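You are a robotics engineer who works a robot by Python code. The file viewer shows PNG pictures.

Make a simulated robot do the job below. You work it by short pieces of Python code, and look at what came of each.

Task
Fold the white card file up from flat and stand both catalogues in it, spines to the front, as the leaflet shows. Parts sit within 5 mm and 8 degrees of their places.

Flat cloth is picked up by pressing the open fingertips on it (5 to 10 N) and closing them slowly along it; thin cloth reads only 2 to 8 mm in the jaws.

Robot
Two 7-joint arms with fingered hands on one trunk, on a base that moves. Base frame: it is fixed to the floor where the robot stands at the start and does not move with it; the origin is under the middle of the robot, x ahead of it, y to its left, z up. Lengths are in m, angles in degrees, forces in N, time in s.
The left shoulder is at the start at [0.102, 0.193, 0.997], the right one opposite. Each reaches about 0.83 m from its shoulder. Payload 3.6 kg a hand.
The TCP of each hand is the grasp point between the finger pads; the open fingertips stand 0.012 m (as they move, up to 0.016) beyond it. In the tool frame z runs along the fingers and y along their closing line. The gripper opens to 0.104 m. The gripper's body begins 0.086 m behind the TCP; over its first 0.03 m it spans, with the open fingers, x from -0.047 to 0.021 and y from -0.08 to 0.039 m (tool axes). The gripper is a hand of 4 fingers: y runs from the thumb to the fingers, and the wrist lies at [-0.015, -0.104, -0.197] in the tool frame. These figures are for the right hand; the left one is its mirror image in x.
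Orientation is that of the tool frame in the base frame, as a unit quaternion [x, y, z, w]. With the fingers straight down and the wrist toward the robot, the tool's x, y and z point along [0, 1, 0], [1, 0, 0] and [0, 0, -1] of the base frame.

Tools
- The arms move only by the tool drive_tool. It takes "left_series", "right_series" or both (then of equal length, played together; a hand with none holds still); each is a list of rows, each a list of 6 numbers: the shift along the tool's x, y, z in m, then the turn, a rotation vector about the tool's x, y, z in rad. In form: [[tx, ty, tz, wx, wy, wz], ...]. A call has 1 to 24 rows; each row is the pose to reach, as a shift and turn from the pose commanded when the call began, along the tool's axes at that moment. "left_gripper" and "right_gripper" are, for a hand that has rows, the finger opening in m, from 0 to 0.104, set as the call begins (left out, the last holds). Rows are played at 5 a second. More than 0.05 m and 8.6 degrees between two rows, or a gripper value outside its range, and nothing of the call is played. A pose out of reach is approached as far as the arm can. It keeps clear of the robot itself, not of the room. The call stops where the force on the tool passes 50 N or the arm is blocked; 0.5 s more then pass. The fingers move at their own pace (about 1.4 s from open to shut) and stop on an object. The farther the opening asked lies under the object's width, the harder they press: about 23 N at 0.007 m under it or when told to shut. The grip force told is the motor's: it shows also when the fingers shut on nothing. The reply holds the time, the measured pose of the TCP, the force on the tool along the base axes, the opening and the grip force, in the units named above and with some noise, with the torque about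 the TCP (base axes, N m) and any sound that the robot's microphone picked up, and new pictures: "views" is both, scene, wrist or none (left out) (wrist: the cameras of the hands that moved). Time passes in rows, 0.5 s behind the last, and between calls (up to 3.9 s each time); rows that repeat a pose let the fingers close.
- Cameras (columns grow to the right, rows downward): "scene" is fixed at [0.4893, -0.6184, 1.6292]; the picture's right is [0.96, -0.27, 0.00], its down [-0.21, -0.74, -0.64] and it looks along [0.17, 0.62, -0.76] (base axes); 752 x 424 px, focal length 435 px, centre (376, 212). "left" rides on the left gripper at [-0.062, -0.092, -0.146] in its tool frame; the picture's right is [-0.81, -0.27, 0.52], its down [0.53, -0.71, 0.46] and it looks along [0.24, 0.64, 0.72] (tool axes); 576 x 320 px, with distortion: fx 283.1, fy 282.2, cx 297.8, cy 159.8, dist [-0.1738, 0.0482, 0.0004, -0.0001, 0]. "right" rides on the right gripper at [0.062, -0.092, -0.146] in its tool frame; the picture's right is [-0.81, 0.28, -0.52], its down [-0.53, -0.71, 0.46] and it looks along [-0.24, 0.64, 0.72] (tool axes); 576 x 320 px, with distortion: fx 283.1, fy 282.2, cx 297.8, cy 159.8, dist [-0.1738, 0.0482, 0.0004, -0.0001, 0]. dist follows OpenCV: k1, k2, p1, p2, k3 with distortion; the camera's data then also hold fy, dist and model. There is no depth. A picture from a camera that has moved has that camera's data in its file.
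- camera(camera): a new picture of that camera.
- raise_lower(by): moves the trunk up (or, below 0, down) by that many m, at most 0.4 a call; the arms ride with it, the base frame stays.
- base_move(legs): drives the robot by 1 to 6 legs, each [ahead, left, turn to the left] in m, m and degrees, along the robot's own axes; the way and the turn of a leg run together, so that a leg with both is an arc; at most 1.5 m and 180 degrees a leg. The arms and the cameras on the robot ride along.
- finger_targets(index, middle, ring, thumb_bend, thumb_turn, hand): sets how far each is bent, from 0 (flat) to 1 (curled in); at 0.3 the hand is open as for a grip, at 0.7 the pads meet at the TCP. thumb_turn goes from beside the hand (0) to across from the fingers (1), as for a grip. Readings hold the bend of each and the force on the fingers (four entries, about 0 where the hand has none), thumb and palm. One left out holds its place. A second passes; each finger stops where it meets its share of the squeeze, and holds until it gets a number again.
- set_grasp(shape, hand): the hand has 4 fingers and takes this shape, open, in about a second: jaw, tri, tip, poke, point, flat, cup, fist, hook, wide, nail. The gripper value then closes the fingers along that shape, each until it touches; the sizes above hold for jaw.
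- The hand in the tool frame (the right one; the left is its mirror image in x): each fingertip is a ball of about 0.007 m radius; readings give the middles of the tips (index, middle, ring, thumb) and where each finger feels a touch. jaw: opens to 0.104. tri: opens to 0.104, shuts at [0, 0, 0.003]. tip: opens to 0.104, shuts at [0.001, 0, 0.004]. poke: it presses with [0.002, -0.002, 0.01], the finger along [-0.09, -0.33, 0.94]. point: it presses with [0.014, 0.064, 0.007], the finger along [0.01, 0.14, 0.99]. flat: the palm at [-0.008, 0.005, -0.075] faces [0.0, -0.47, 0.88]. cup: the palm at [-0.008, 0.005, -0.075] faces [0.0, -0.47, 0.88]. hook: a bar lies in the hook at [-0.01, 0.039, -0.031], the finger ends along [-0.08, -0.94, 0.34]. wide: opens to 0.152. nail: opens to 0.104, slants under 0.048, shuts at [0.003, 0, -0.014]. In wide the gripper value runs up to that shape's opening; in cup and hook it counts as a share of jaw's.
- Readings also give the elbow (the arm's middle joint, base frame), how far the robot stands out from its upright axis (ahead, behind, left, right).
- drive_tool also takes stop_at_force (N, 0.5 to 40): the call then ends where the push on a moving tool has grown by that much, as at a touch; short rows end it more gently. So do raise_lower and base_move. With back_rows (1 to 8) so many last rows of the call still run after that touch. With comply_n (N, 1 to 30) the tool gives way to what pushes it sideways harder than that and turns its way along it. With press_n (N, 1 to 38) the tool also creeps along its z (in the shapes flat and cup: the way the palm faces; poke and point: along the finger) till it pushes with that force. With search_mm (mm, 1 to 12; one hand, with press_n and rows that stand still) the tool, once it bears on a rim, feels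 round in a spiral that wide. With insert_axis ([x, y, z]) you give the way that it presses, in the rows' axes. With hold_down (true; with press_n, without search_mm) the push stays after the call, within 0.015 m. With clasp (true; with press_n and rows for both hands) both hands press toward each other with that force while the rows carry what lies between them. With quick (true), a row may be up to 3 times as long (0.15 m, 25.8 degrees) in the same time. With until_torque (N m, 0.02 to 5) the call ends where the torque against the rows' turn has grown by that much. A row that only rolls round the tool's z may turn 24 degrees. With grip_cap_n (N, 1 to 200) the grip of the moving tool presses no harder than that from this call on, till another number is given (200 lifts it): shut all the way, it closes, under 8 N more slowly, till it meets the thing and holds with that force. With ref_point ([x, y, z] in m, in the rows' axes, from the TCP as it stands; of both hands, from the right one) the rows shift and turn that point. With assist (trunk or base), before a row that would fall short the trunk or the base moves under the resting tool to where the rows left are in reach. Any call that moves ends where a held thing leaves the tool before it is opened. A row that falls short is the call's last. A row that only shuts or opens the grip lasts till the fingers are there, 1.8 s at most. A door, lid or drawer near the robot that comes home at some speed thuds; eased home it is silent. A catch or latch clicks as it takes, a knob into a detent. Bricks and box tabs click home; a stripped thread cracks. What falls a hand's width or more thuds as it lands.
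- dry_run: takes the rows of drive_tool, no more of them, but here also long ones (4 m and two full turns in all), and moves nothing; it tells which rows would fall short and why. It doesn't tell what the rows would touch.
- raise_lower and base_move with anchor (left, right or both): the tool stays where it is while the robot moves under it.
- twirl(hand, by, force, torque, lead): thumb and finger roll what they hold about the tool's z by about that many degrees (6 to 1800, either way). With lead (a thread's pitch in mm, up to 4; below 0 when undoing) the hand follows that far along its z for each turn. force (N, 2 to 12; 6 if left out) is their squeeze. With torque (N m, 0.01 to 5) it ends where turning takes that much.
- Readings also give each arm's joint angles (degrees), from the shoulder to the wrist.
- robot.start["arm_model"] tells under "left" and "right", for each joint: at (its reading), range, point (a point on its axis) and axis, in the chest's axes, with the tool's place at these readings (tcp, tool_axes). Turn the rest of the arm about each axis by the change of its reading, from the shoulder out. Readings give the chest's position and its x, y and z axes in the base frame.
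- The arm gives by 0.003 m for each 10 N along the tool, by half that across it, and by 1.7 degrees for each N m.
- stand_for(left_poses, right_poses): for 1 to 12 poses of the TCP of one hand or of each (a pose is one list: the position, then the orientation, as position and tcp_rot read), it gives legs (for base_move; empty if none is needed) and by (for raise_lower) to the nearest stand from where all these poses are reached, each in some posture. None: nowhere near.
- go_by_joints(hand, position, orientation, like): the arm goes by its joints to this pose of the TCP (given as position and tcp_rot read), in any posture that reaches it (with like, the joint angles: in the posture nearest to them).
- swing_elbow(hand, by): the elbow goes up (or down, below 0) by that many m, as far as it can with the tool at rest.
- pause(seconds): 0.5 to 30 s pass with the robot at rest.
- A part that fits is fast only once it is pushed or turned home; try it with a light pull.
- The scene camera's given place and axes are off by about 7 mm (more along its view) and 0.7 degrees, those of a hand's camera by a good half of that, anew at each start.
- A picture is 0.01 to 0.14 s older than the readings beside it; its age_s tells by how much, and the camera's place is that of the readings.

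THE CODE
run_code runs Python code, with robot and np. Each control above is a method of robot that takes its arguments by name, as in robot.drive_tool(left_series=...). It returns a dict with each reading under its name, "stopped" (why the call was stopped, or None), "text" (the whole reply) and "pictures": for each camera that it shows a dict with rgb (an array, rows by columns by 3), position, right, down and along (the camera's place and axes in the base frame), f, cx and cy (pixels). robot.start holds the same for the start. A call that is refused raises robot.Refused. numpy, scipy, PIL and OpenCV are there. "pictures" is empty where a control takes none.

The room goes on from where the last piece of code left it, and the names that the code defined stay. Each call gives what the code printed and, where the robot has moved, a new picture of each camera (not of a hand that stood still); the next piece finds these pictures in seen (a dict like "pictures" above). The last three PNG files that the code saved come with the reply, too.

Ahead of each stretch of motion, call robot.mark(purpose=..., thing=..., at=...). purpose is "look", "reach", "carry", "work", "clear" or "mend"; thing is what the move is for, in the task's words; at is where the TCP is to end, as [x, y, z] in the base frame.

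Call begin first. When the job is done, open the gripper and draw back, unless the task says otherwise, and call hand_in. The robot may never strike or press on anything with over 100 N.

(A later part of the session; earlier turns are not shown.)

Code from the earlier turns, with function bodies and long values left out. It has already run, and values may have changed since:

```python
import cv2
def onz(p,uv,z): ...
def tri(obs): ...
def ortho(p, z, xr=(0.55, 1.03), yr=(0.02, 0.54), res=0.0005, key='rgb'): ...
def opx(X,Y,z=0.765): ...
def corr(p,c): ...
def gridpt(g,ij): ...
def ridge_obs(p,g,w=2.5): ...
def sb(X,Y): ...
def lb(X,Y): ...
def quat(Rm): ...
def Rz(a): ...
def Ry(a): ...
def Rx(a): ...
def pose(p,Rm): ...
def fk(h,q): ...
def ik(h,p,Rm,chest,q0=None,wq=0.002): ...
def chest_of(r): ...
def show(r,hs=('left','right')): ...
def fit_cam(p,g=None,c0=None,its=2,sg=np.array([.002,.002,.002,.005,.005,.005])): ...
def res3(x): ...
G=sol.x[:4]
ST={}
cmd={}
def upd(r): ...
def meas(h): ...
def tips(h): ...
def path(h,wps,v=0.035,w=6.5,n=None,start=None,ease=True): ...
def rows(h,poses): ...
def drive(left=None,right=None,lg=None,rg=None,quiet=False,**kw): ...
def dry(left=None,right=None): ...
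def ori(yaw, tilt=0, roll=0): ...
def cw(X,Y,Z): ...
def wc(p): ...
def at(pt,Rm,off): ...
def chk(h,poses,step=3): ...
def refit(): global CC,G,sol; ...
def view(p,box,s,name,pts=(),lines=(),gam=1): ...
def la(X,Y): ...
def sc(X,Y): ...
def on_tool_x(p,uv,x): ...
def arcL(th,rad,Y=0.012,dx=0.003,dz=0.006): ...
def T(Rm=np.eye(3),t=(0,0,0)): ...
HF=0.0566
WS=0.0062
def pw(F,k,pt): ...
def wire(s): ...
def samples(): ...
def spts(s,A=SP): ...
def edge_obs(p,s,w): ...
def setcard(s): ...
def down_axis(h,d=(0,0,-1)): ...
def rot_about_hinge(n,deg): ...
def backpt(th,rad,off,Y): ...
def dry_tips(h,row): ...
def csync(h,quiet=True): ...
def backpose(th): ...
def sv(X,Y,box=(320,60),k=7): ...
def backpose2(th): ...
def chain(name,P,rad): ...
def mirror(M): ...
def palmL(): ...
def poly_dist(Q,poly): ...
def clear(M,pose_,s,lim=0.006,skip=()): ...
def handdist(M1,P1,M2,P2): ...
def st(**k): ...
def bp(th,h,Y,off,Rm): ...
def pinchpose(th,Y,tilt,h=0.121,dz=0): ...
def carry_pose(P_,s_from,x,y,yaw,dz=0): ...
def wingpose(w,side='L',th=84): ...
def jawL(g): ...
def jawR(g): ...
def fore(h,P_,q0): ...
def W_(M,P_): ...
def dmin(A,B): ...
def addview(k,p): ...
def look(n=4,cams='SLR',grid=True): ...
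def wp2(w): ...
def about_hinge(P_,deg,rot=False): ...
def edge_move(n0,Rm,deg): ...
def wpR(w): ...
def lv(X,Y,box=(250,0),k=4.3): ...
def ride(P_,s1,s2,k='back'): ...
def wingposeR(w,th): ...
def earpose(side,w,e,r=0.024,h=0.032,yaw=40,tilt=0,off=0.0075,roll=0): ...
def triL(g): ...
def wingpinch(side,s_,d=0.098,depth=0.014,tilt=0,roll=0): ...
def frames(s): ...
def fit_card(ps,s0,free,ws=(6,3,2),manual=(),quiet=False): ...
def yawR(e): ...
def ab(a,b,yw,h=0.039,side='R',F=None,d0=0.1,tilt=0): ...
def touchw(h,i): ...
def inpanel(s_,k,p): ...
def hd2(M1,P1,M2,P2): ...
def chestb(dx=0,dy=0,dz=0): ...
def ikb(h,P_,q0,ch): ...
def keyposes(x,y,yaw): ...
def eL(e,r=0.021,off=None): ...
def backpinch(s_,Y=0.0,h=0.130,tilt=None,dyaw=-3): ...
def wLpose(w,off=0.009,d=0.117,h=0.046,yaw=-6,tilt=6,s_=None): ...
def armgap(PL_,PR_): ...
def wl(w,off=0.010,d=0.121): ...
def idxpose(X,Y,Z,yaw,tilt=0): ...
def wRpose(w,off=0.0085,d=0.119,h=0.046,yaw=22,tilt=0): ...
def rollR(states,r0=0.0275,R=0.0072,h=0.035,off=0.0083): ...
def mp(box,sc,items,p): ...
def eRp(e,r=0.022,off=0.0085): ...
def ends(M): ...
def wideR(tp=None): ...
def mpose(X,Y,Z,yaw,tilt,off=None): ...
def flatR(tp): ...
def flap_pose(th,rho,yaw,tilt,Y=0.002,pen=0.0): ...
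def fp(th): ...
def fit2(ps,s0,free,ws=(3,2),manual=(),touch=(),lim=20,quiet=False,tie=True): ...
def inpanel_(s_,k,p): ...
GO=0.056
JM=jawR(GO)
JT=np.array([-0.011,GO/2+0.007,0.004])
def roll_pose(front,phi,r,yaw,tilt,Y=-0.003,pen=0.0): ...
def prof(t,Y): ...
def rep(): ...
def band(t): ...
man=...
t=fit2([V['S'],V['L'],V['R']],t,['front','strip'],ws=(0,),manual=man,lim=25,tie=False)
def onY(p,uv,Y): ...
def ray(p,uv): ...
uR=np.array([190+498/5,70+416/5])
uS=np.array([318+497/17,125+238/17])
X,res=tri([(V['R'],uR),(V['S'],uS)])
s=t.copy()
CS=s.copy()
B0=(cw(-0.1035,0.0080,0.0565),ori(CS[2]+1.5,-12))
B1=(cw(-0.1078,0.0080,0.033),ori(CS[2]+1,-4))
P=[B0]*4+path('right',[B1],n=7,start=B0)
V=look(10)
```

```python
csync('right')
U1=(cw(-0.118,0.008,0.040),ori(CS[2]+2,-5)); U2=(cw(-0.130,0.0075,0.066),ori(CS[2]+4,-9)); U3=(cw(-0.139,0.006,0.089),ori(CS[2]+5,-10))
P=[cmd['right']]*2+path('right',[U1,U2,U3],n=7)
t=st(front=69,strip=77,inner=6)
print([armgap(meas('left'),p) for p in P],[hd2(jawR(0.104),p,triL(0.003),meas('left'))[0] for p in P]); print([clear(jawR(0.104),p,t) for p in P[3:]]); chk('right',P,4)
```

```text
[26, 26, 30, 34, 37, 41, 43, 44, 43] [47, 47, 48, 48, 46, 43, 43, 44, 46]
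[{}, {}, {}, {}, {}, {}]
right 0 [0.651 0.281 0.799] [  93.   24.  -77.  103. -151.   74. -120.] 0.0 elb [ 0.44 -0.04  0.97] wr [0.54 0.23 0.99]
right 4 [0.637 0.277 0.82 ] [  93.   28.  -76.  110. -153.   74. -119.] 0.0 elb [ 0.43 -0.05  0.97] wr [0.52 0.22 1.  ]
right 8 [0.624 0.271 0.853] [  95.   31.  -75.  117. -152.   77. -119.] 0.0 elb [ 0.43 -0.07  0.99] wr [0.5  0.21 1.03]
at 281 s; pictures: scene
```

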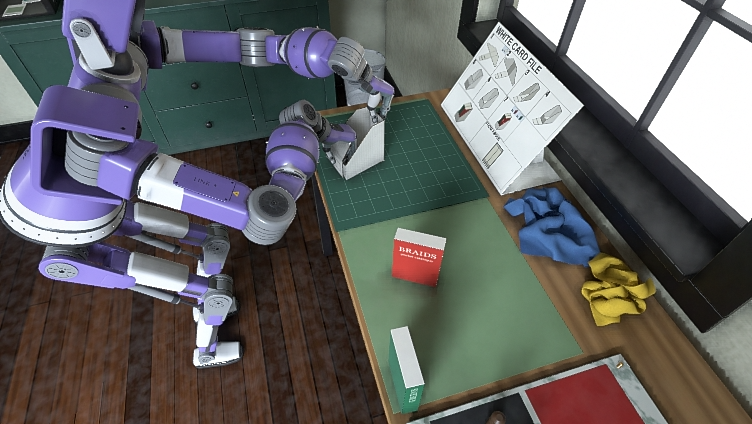

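```python
P=[cmd['right']]+P
robot.mark(purpose='mend',thing='card file: fingers back on top of the inner wall',at=[float(x) for x in U3[0]])
r=drive(right=P,rg=0.104,grip_cap_n=25); rep()
V=look(10)
s=fit2([V['S'],V['L'],V['R']],st(front=69,strip=77,inner=6,eL=85,eR=85),['x','y','yaw','back','wL','wR','front','strip','eL','eR'],ws=(3,2,1.5),lim=10,tie=False)
view(V['R'],(210,80,420,290),5,'a.png',gam=0.8)
view(V['R'],(210,80,420,290),5,'c.png',gam=0.8,lines=wire(s),pts=tips('right'))
view(V['S'],(315,125,370,180),17,'b.png',gam=0.6,lines=wire(s))
```

```text
t 285.7 stopped None []
right [0.6278, 0.2723, 0.8519] F [0.5, 0.3, 0.6] gap 0.0962 grip 0.0 ff [0.0, 0.0, 0.0, 0.0, 0.0, 0.1] q [94.8, 30.7, -74.9, 116.2, -151.3, 76.2, -119.0] elb [0.4323, -0.0686, 0.9866]
  err mm [ 3.4  0.9 -1.6] deg 0.2
["right joints allow a turn about the tool's z of: [50.0, -40.0]", 'stops so far: 1, the hardest at 50 N']
FL [-0.5 -0.5 13.3] FR [0.6 0.2 0.6] ff [0.0, 0.0, 0.0, 0.0, 0.0, 0.1] gap 0.0962
[[-0.0783, 0.0171, 0.0951], [-0.0759, -0.0005, 0.0934], [-0.074, -0.0172, 0.0973], [-0.1944, -0.0, 0.0752]] [[0.0061, 0.0584, 0.0023], [-0.0117, 0.059, 0.0041], [-0.0285, 0.06, 0.0004], [-0.0008, -0.0604, 0.0019]]
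[]
fit {'x': 0.7573, 'y': 0.3024, 'yaw': 19.9, 'back': 90.7, 'wL': 76.8, 'wR': 88.5, 'front': 59.0, 'strip': 87.0, 'eL': 95.0, 'eR': 86.8} [287, 177, 60] med 0.31
at 301 s; pictures: scene, right, a.png, c.png, b.png
```

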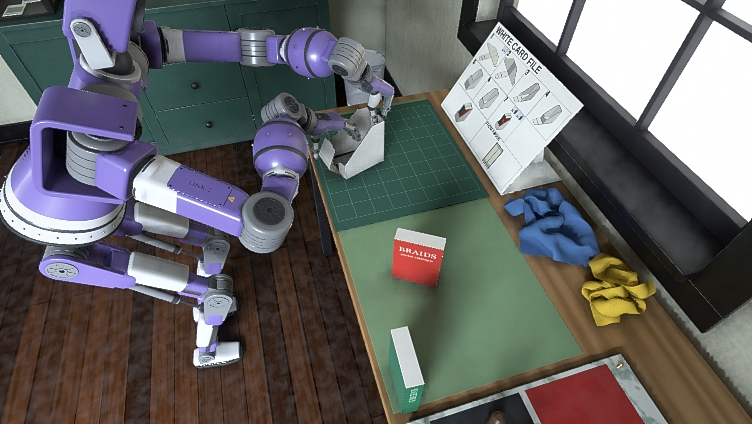

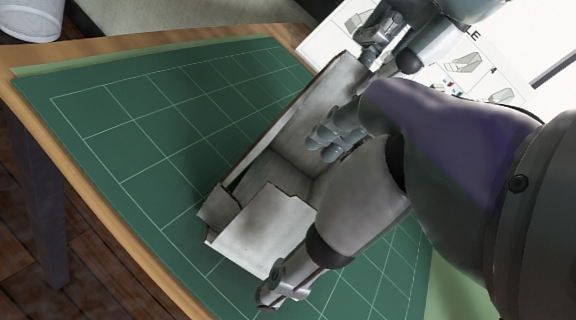

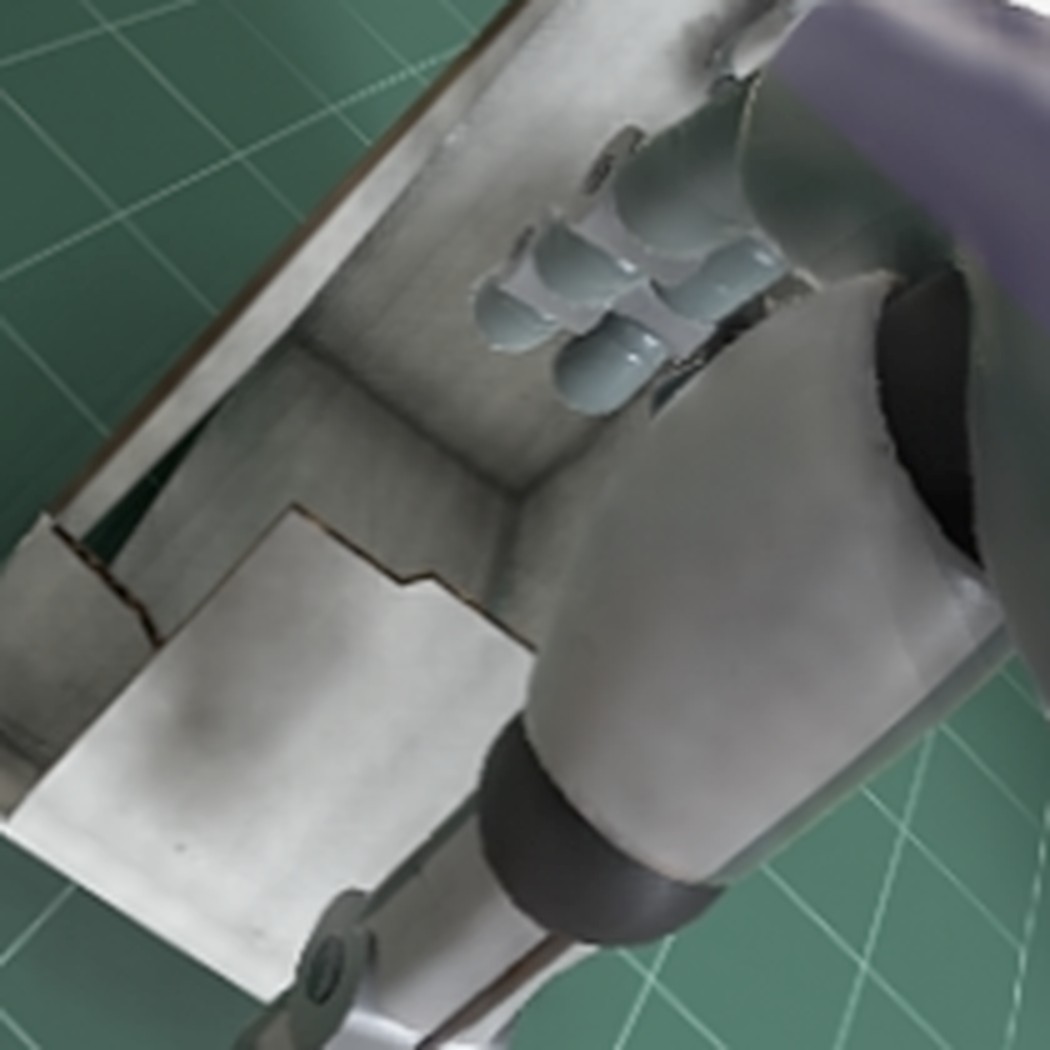

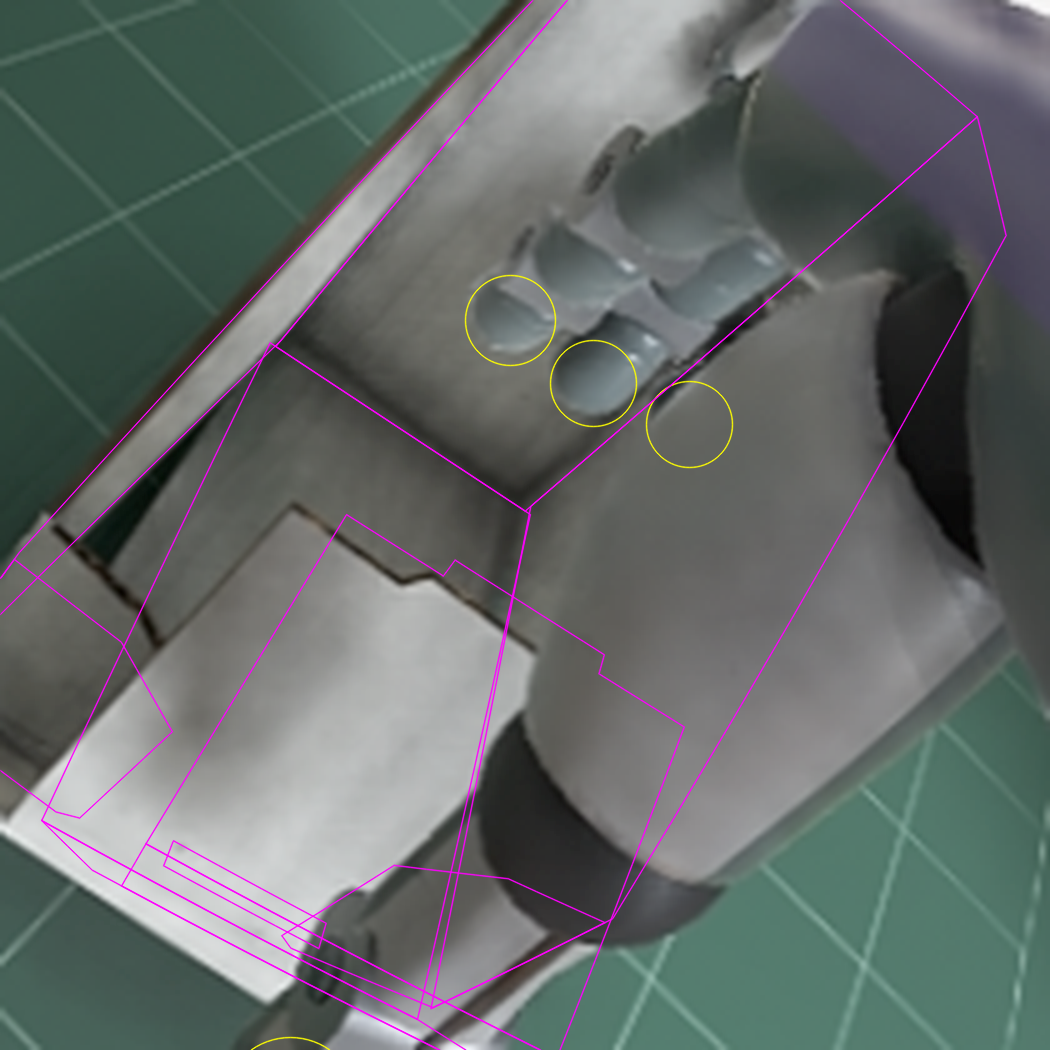

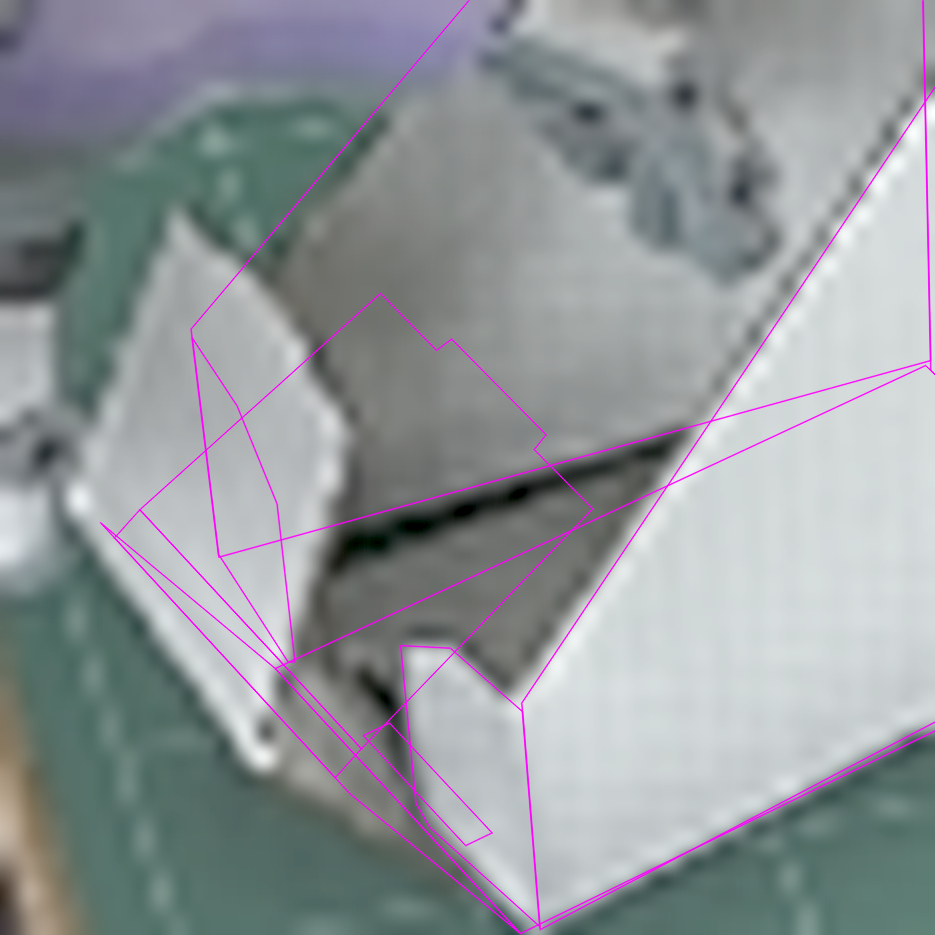

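```python
man=mp((210,80),5,[('inner',(-0.0526,0.0315,-0.001),(293,510)),('inner',(-0.0556,0.014,-0.001),(432,579)),('wL',(0.0539,0.1317,0),(48,517)),('floor',(-0.002,0.036,0.001),(297,335)),('floor',(-0.002,-0.036,0.001),(517,495))],V['R'])+mp((315,125),17,[('inner',(-0.0526,0.0315,-0.001),(175,210)),('front',(-HF,0.0384,-0.001),(72,500)),('front',(-HF,-0.0384,-0.001),(258,772)),('inner',(-0.0526,-0.0315,-0.001),(345,425))],V['S'])
t=st(front=47,strip=72,inner=5,eL=85,eR=85,yaw=15.7,wL=82.2,wR=83.6,x=0.7598,y=0.3033)
t=fit2([V['S'],V['L'],V['R']],t,['front','strip','inner'],ws=(0,),manual=man,lim=25,tie=False)
s=fit2([V['S'],V['L'],V['R']],t,['x','y','yaw','back','wL','wR','front','strip','inner','eL','eR'],ws=(1.5,1.5),manual=man,lim=10,tie=False)
view(V['R'],(180,80,420,320),4,'c.png',gam=0.8,lines=wire(s),pts=tips('right'))
view(V['S'],(315,125,370,185),16,'b.png',gam=0.6,lines=wire(s))
F=frames(s)
for k,q in(('front',(-HF,0,0)),('strip',(-WS,0,0)),('inner',(-0.0556,0,0))): print(k,inpanel(s,'floor',pw(F,k,q)))
for sd,sg in(('L',1),('R',-1)): print(sd,inpanel(s,'floor',pw(F,'e'+sd,(0.052,0,0))),inpanel(s,'floor',pw(F,'e'+sd,(0.052,sg*0.019,0))),inpanel(s,'floor',pw(F,'e'+sd,(0.042,sg*0.0335,0))))
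```

```text
fit {'front': 51.8, 'strip': 47.0, 'inner': 24.4} [0, 0, 0] med 1.65
fit {'x': 0.7603, 'y': 0.3029, 'yaw': 14.3, 'back': 90.6, 'wL': 82.3, 'wR': 83.1, 'front': 51.3, 'strip': 37.0, 'inner': 28.7, 'eL': 95.0, 'eR': 88.4} [311, 166, 118] med 0.26
front [-169.8   -0.    44.1]
strip [-170.    -0.    50.3]
inner [-144.8   -0.    99.9]
L [-131.    54.4   50.7] [-131.9   35.4   50.7] [-132.5   20.9   40.7]
R [-131.2  -52.6   50.7] [-134.   -33.8   50.7] [-136.1  -19.5   40.7]
at 301 s; pictures: c.png, b.png
```

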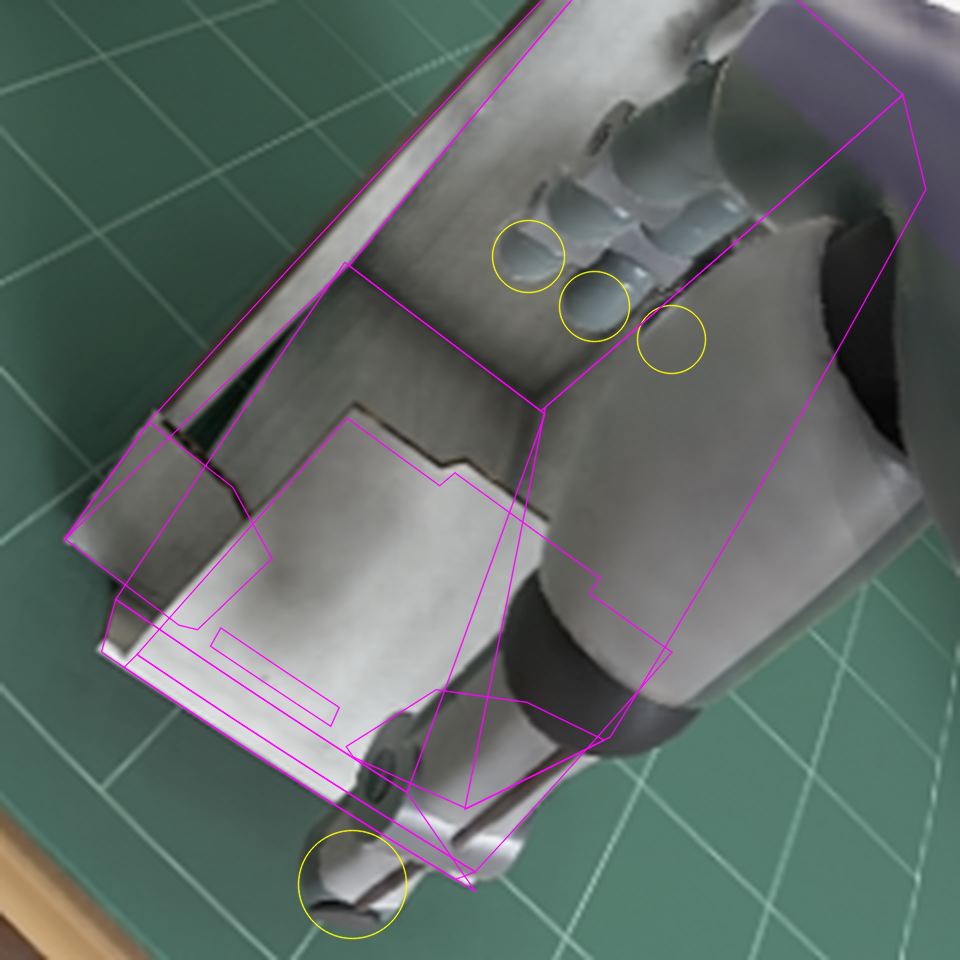

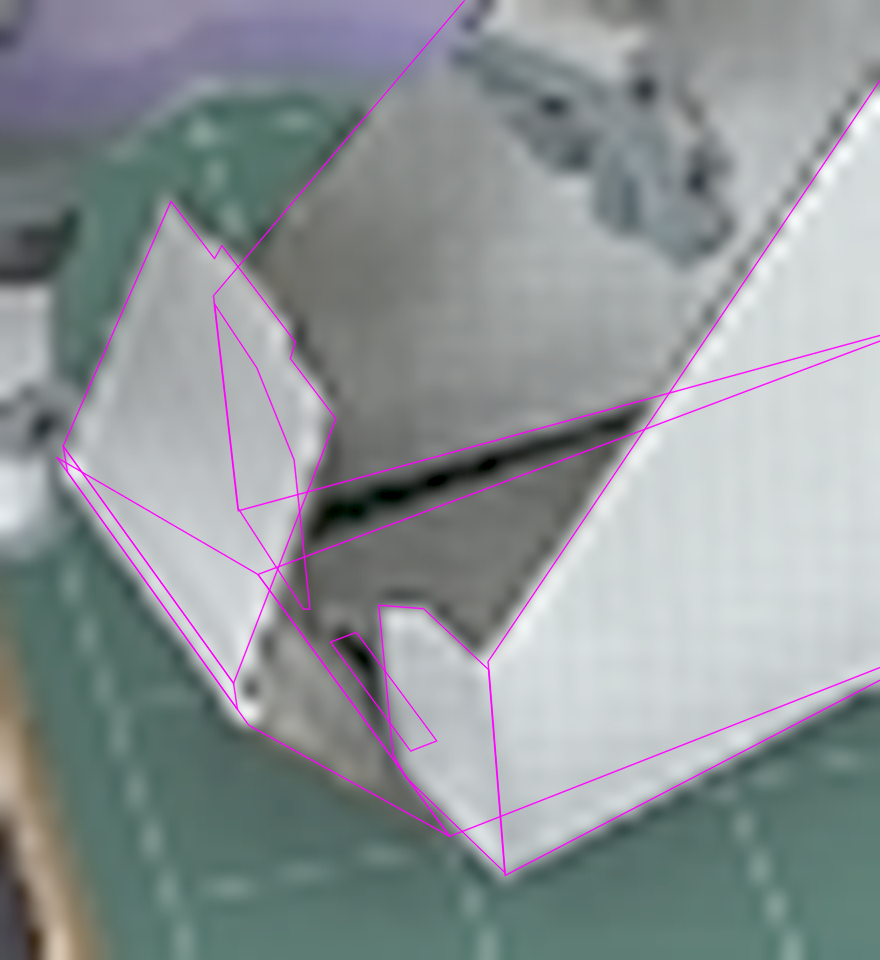

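```python
CS=s.copy(); CS[2]=14.8; CS[9:11]=(62,5); CS[6]=88; setcard(CS); csync('right')
dX=Rz(CS[2])@np.array([1,0,0]); dY=Rz(CS[2])@np.array([0,1,0])
def wall_pose(front,t1,t2,r,yaw,tilt,off=0.008,Y=-0.003):
    t=st(front=front,strip=t1,inner=t2)
    return at(pw(frames(t),'inner',(-r,Y,-off)),ori(CS[2]+yaw,tilt),JT),t
K=[(51,62,5,0.047,6,-12,0.015),(55,64,6,0.044,6,-12,0.008),(63,69,9,0.044,6,-12,0.008),(70,73,12,0.044,6,-12,0.008),(76,77,15,0.044,6,-11,0.008),(80,81,18,0.044,6,-11,0.008),(82,84,20,0.044,5,-10,0.008)]
KK=[wall_pose(*k) for k in K]
for (p,t),k in zip(KK,K): print('s',k[0]+k[1]+k[2]-180,np.round(wc(p[0]+p[1]@JT),4),np.round(wc(p[0]),4),clear(JM,p,t,lim=0.005),armgap(meas('left'),p))
O1=(cw(-0.146,0.005,0.110),ori(CS[2]+6,-12)); O2=(cw(-0.178,0.005,0.115),ori(CS[2]+6,-12)); O3=(cw(-0.195,0.0045,0.107),ori(CS[2]+6,-12))
P=path('right',[O1,O2,O3,KK[0][0]],v=0.016)
for p in P: print(np.round(wc(p[0]),3),clear(jawR(0.08),p,CS),clear(JM,p,CS),armgap(meas('left'),p),hd2(jawR(0.104),p,triL(0.003),meas('left'))[0])
chk('right',P+[k[0] for k in KK],4)
```

```text
s -62 [-0.1588 -0.003   0.099 ] [-0.1948  0.0043  0.0957] {} 86
s -55 [-0.1452 -0.003   0.0932] [-0.1812  0.0043  0.0899] {'mid2-inner': 0.0, 'ring2-inner': 1.5, 'idx2-inner': 1.8} 79
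s -39 [-0.1268 -0.003   0.0897] [-0.1628  0.0043  0.0864] {'mid2-inner': 0.0, 'idx2-inner': 1.6, 'ring2-inner': 2.4} 68
s -25 [-0.1123 -0.003   0.0836] [-0.1483  0.0043  0.0802] {'mid2-inner': 0.0, 'idx2-inner': 1.2, 'ring2-inner': 3.1} 61
s -12 [-0.1012 -0.003   0.0755] [-0.1373  0.0043  0.0728] {'mid2-inner': 0.0, 'idx2-inner': 0.9, 'ring2-inner': 3.6} 52
s -1 [-0.0945 -0.003   0.0673] [-0.1306  0.0043  0.0646] {'mid2-inner': 0.0, 'idx2-inner': 0.5, 'ring2-inner': 3.9} 51
s 6 [-0.0917 -0.003   0.0617] [-0.1277  0.0049  0.0596] {'mid2-inner': 0.0, 'idx2-inner': 0.3, 'ring2-inner': 4.0} 46
[-0.139  0.005  0.099] {} {} 39 44
[-0.145  0.005  0.109] {} {} 41 48
[-0.156  0.005  0.113] {} {} 49 59
[-0.172  0.005  0.115] {} {} 62 75
[-0.187  0.005  0.113] {} {} 74 90
[-0.195  0.004  0.106] {'mid2-inner': 5.8} {} 82 99
[-0.195  0.004  0.096] {'mid2-inner': -1.8, 'idx2-inner': 0.2, 'ring2-inner': 1.1} {} 86 100
right 0 [0.625 0.272 0.864] [  95.   31.  -74.  118. -151.   77. -119.] 0.0 elb [ 0.43 -0.07  0.99] wr [0.5  0.21 1.04]
right 4 [0.578 0.26  0.878] [  94.   34.  -74.  129. -153.   84. -114.] 0.0 elb [ 0.42 -0.09  0.99] wr [0.45 0.2  1.05]
right 8 [0.584 0.261 0.854] [  92.   35.  -76.  127. -157.   80. -114.] 0.0 elb [ 0.42 -0.09  0.98] wr [0.46 0.2  1.03]
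right 12 [0.633 0.274 0.829] [  92.   30.  -77.  114. -156.   72. -118.] 0.0 elb [ 0.43 -0.07  0.98] wr [0.51 0.21 1.  ]
right 13 [0.636 0.275 0.824] [  92.   29.  -77.  112. -155.   73. -118.] 0.0 elb [ 0.43 -0.06  0.98] wr [0.51 0.21 1.  ]
at 304 s; pictures: scene
```

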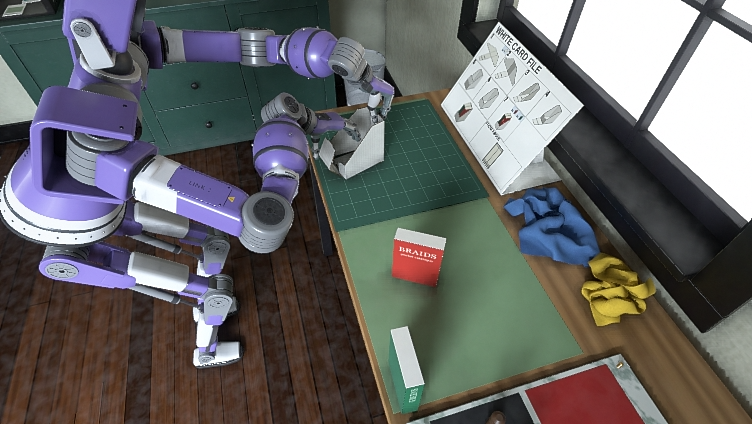

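```python
O2=(cw(-0.182,0.005,0.116),ori(CS[2]+6,-12)); O3=(cw(-0.202,0.0045,0.106),ori(CS[2]+6,-12)); K0=wall_pose(51,62,5,0.043,6,-12,0.019)[0]
Pa=path('right',[O1,O2,O3,K0],v=0.017)
Pb=path('right',[k[0] for k in KK[1:]],v=0.011,start=K0)
P=Pa+Pb; print(len(P))
robot.mark(purpose='work',thing='card file: roll the inner wall over the ears',at=[float(x) for x in P[-1][0]])
r=drive(right=P,rg=GO); rep()
print([None if touchw('right',i) is None else np.round(wc(touchw('right',i)),4) for i in range(4)])
V=look(8)
view(V['R'],(180,80,400,300),4.5,'a.png',gam=0.8)
view(V['R'],(180,80,400,300),4.5,'c.png',gam=0.8,lines=wire(KK[-1][1]),pts=tips('right'))
view(V['S'],(315,125,370,185),16,'b.png',gam=0.6,lines=wire(KK[-1][1]))
```

```text
16
t 308.8 stopped None []
right [0.635, 0.2757, 0.8227] F [-0.6, 0.5, 1.2] gap 0.056 grip 0.1 ff [0.3, 0.3, 0.1, 0.1, 0.4, 0.0] q [92.8, 29.5, -77.3, 112.5, -155.0, 73.2, -117.6] elb [0.425, -0.0614, 0.9767]
  err mm [-0.6  0.7 -1.4] deg 0.3
["right joints allow a turn about the tool's z of: [70.0, -40.0]", 'stops so far: 1, the hardest at 50 N']
FL [ 1.2 -0.7 13.1] FR [-0.5  0.6  1.2] ff [0.3, 0.3, 0.1, 0.1, 0.4, 0.0] gap 0.056
[[-0.0942, 0.0146, 0.06], [-0.093, -0.0022, 0.06], [-0.0902, -0.0187, 0.0647], [-0.1638, 0.0028, 0.0494]] [[0.006, 0.0343, 0.0041], [-0.0109, 0.0341, 0.0041], [-0.0276, 0.0362, -0.0003], [0.0001, -0.0368, 0.0026]]
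[]
[None, array([-0.0933, -0.0023,  0.0532]), None, array([-0.1557,  0.0022,  0.0515])]
at 309 s; pictures: scene, right, a.png, c.png, b.png
```

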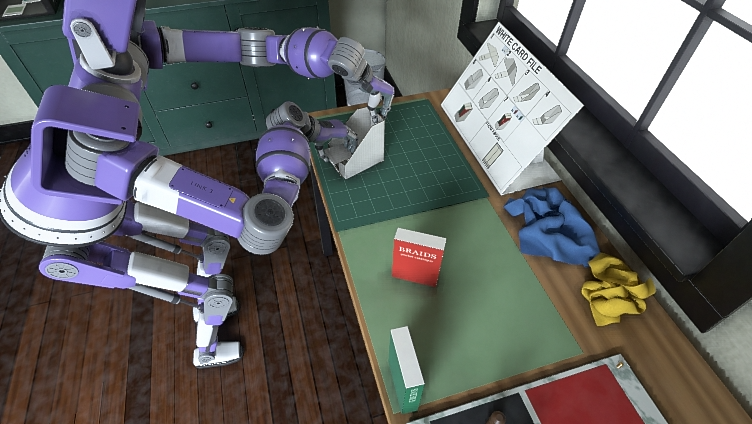

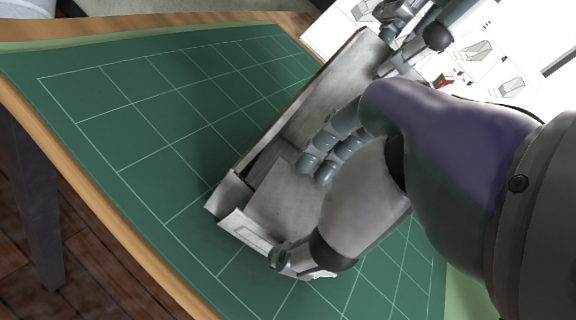

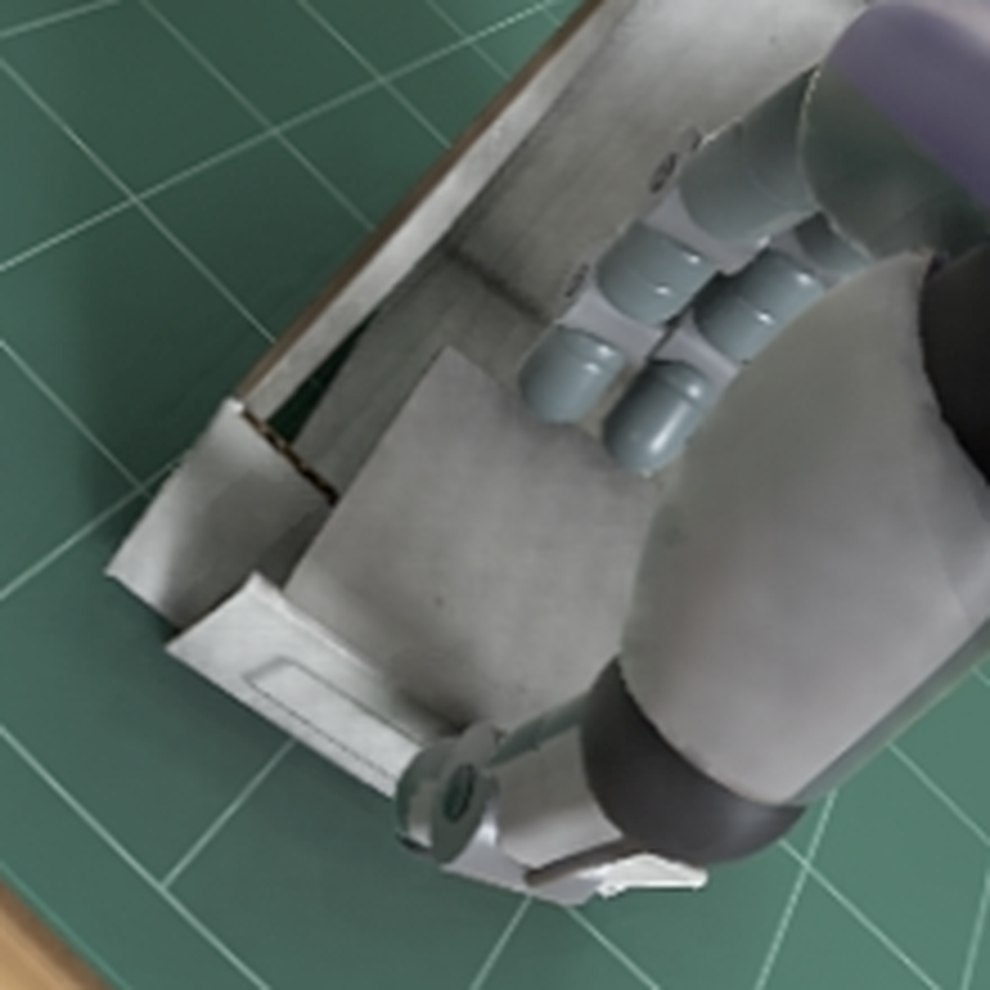

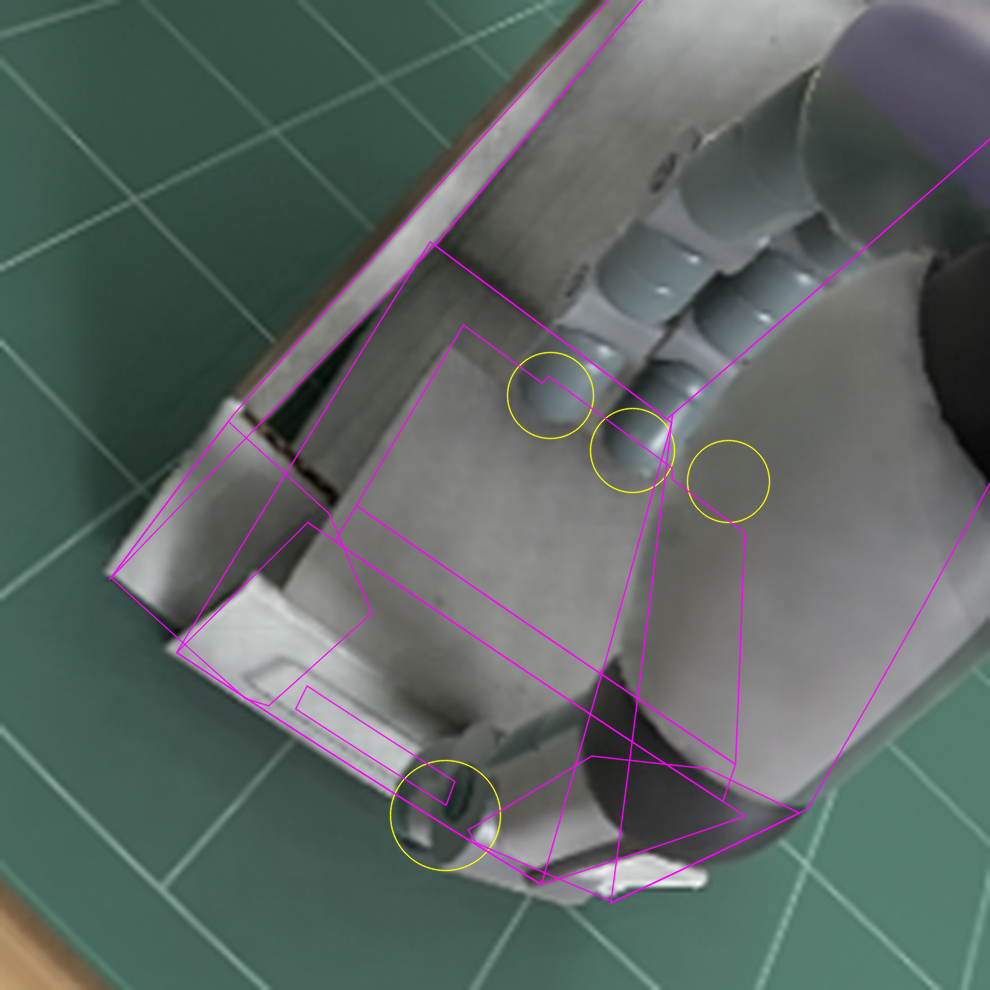

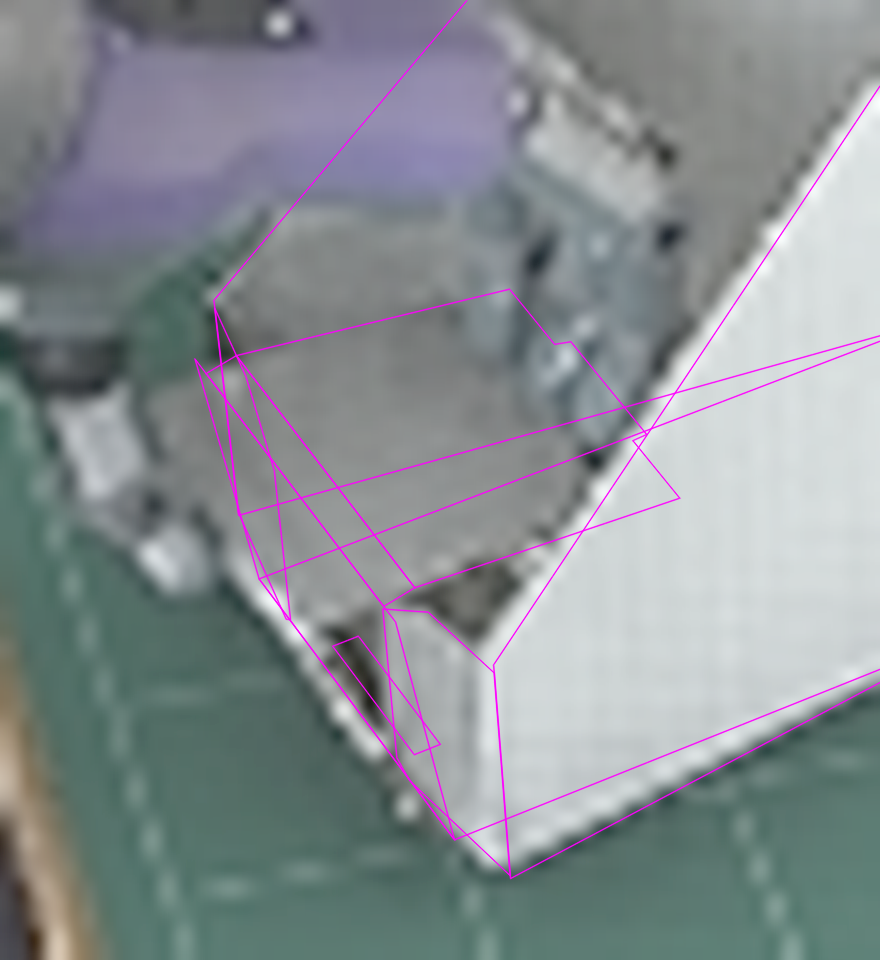

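```python
man=mp((180,80),4.5,[('front',(-HF-0.001,0.0384,-0.001),(253,573)),('front',(0,0.0384,-0.001),(165,648)),('inner',(-0.0526,0.0315,-0.001),(447,345)),('wL',(0.0023,0.1317,-0.001),(105,572)),('front',(-HF-0.001,-0.0384,-0.001),(707,880))],V['R'])
t=st(front=71,strip=90,inner=22,yaw=15.3)
t=fit2([V['S'],V['L'],V['R']],t,['front','strip','yaw'],ws=(0,),manual=man,lim=15,tie=False)
s=fit2([V['S'],V['L'],V['R']],t,['x','y','yaw','back','wL','wR','front','strip'],ws=(1.5,1.5),manual=man,lim=4,tie=False)
print([inpanel(s,'inner',p) for p in tips('right')[:3]])
CS=s.copy(); setcard(CS); csync('right'); dX=Rz(CS[2])@np.array([1,0,0]); dY=Rz(CS[2])@np.array([0,1,0])
print('cmd',np.round(wc(cmd['right'][0]),4),'meas',np.round(wc(meas('right')[0]),4),np.round([wc(p) for p in tips('right')],4))
```

```text
fit {'front': 71.6, 'strip': 89.2, 'yaw': 14.0} [0, 0, 0] med 0.56
fit {'x': 0.7593, 'y': 0.3025, 'yaw': 14.1, 'back': 90.0, 'wL': 82.4, 'wR': 83.2, 'front': 71.2, 'strip': 88.3} [280, 168, 128] med 0.24
[array([-53.4,  13.6,  -4.8]), array([-54.8,  -3.2,  -4.9]), array([-57.6, -19.7,  -9.7])]
cmd [-0.1265  0.0029  0.0594] meas [-0.1271  0.0043  0.0582] [[-0.0933  0.0136  0.06  ]
 [-0.0919 -0.0032  0.06  ]
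 [-0.0889 -0.0197  0.0647]
 [-0.1627  0.0009  0.0494]]
at 309 s; pictures: scene
```

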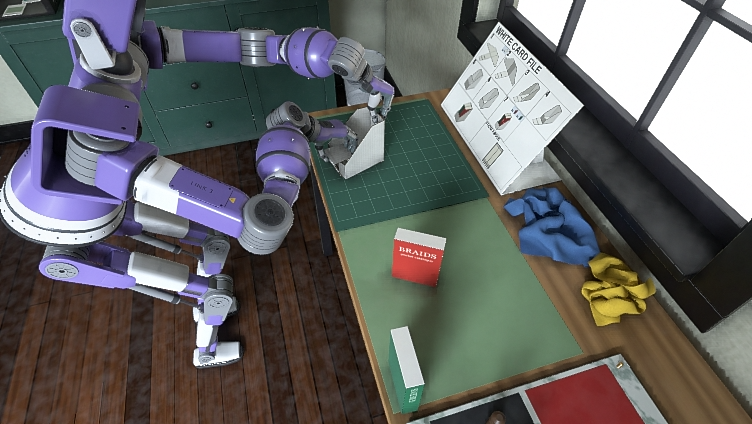

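```python
CS[2]=14.5; setcard(CS)
JT2=np.array([-0.011,0.0305,0.004])
def tp(X,Z,yaw,tilt,Y=-0.003): return at(cw(X,Y,Z),ori(CS[2]+yaw,tilt),JT2)
T0=tp(-0.0930,0.0622,4,-10)
WP=[tp(-0.0955,0.0534,3.5,-9),tp(-0.0988,0.0457,3,-8),tp(-0.1025,0.0380,2.5,-6.5),tp(-0.1045,0.0355,2.3,-6)]
P=path('right',[T0],n=2)+[T0]*2+path('right',WP,n=8,start=T0)
print([np.round(wc(p[0]),4).tolist() for p in (T0,WP[-1])],armgap(meas('left'),T0))
robot.mark(purpose='work',thing='card file: roll the inner wall over the ears',at=[float(x) for x in P[-1][0]])
r=drive(right=P,rg=0.048); rep()
print([None if touchw('right',i) is None else np.round(wc(touchw('right',i)),4) for i in range(4)])
V=look(8)
t=st(front=81,strip=88,inner=56)
view(V['R'],(200,90,420,290),4.5,'a.png',gam=0.8)
view(V['R'],(200,90,420,290),4.5,'c.png',gam=0.8,lines=wire(t),pts=tips('right'))
view(V['S'],(315,125,370,185),16,'b.png',gam=0.6)
```

```text
[[-0.1244, 0.0058, 0.0608], [-0.1357, 0.0068, 0.0363]] 42
t 312.1 stopped stopped in row 12 (right hand): the held thing left the tool; the commanded pose is now the measured one []
right [0.63, 0.276, 0.8073] F [3.8, 1.0, 2.3] gap 0.0496 grip 0.1 ff [3.0, 4.8, 0.0, 0.1, 0.0, 0.0] q [91.6, 27.9, -77.9, 111.1, -155.5, 75.6, -115.2] elb [0.4325, -0.0524, 0.9668]
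  err mm [3.8 0.9 6.5] deg 1.4
["right joints allow a turn about the tool's z of: [70.0, -40.0]", 'stops so far: 1, the hardest at 50 N', 'stopped in row 12 (right hand): the held thing left the tool; the commanded pose is now the measured one']
FL [-3.1  1.4  2.7] FR [3.9 0.  2.3] ff [3.0, 4.8, 0.0, 0.1, 0.0, 0.0] gap 0.0496
[[-0.0996, 0.0144, 0.0432], [-0.0969, -0.0028, 0.0425], [-0.0983, -0.0198, 0.0473], [-0.1627, 0.0054, 0.0358]] [[0.0063, 0.0323, 0.0038], [-0.011, 0.0341, 0.0047], [-0.0279, 0.0327, -0.0004], [0.0, -0.0316, 0.003]]
[]
[array([-0.1009,  0.0143,  0.0375]), array([-0.0977, -0.0004,  0.0359]), None, None]
at 312 s; pictures: scene, right, a.png, c.png, b.png
```

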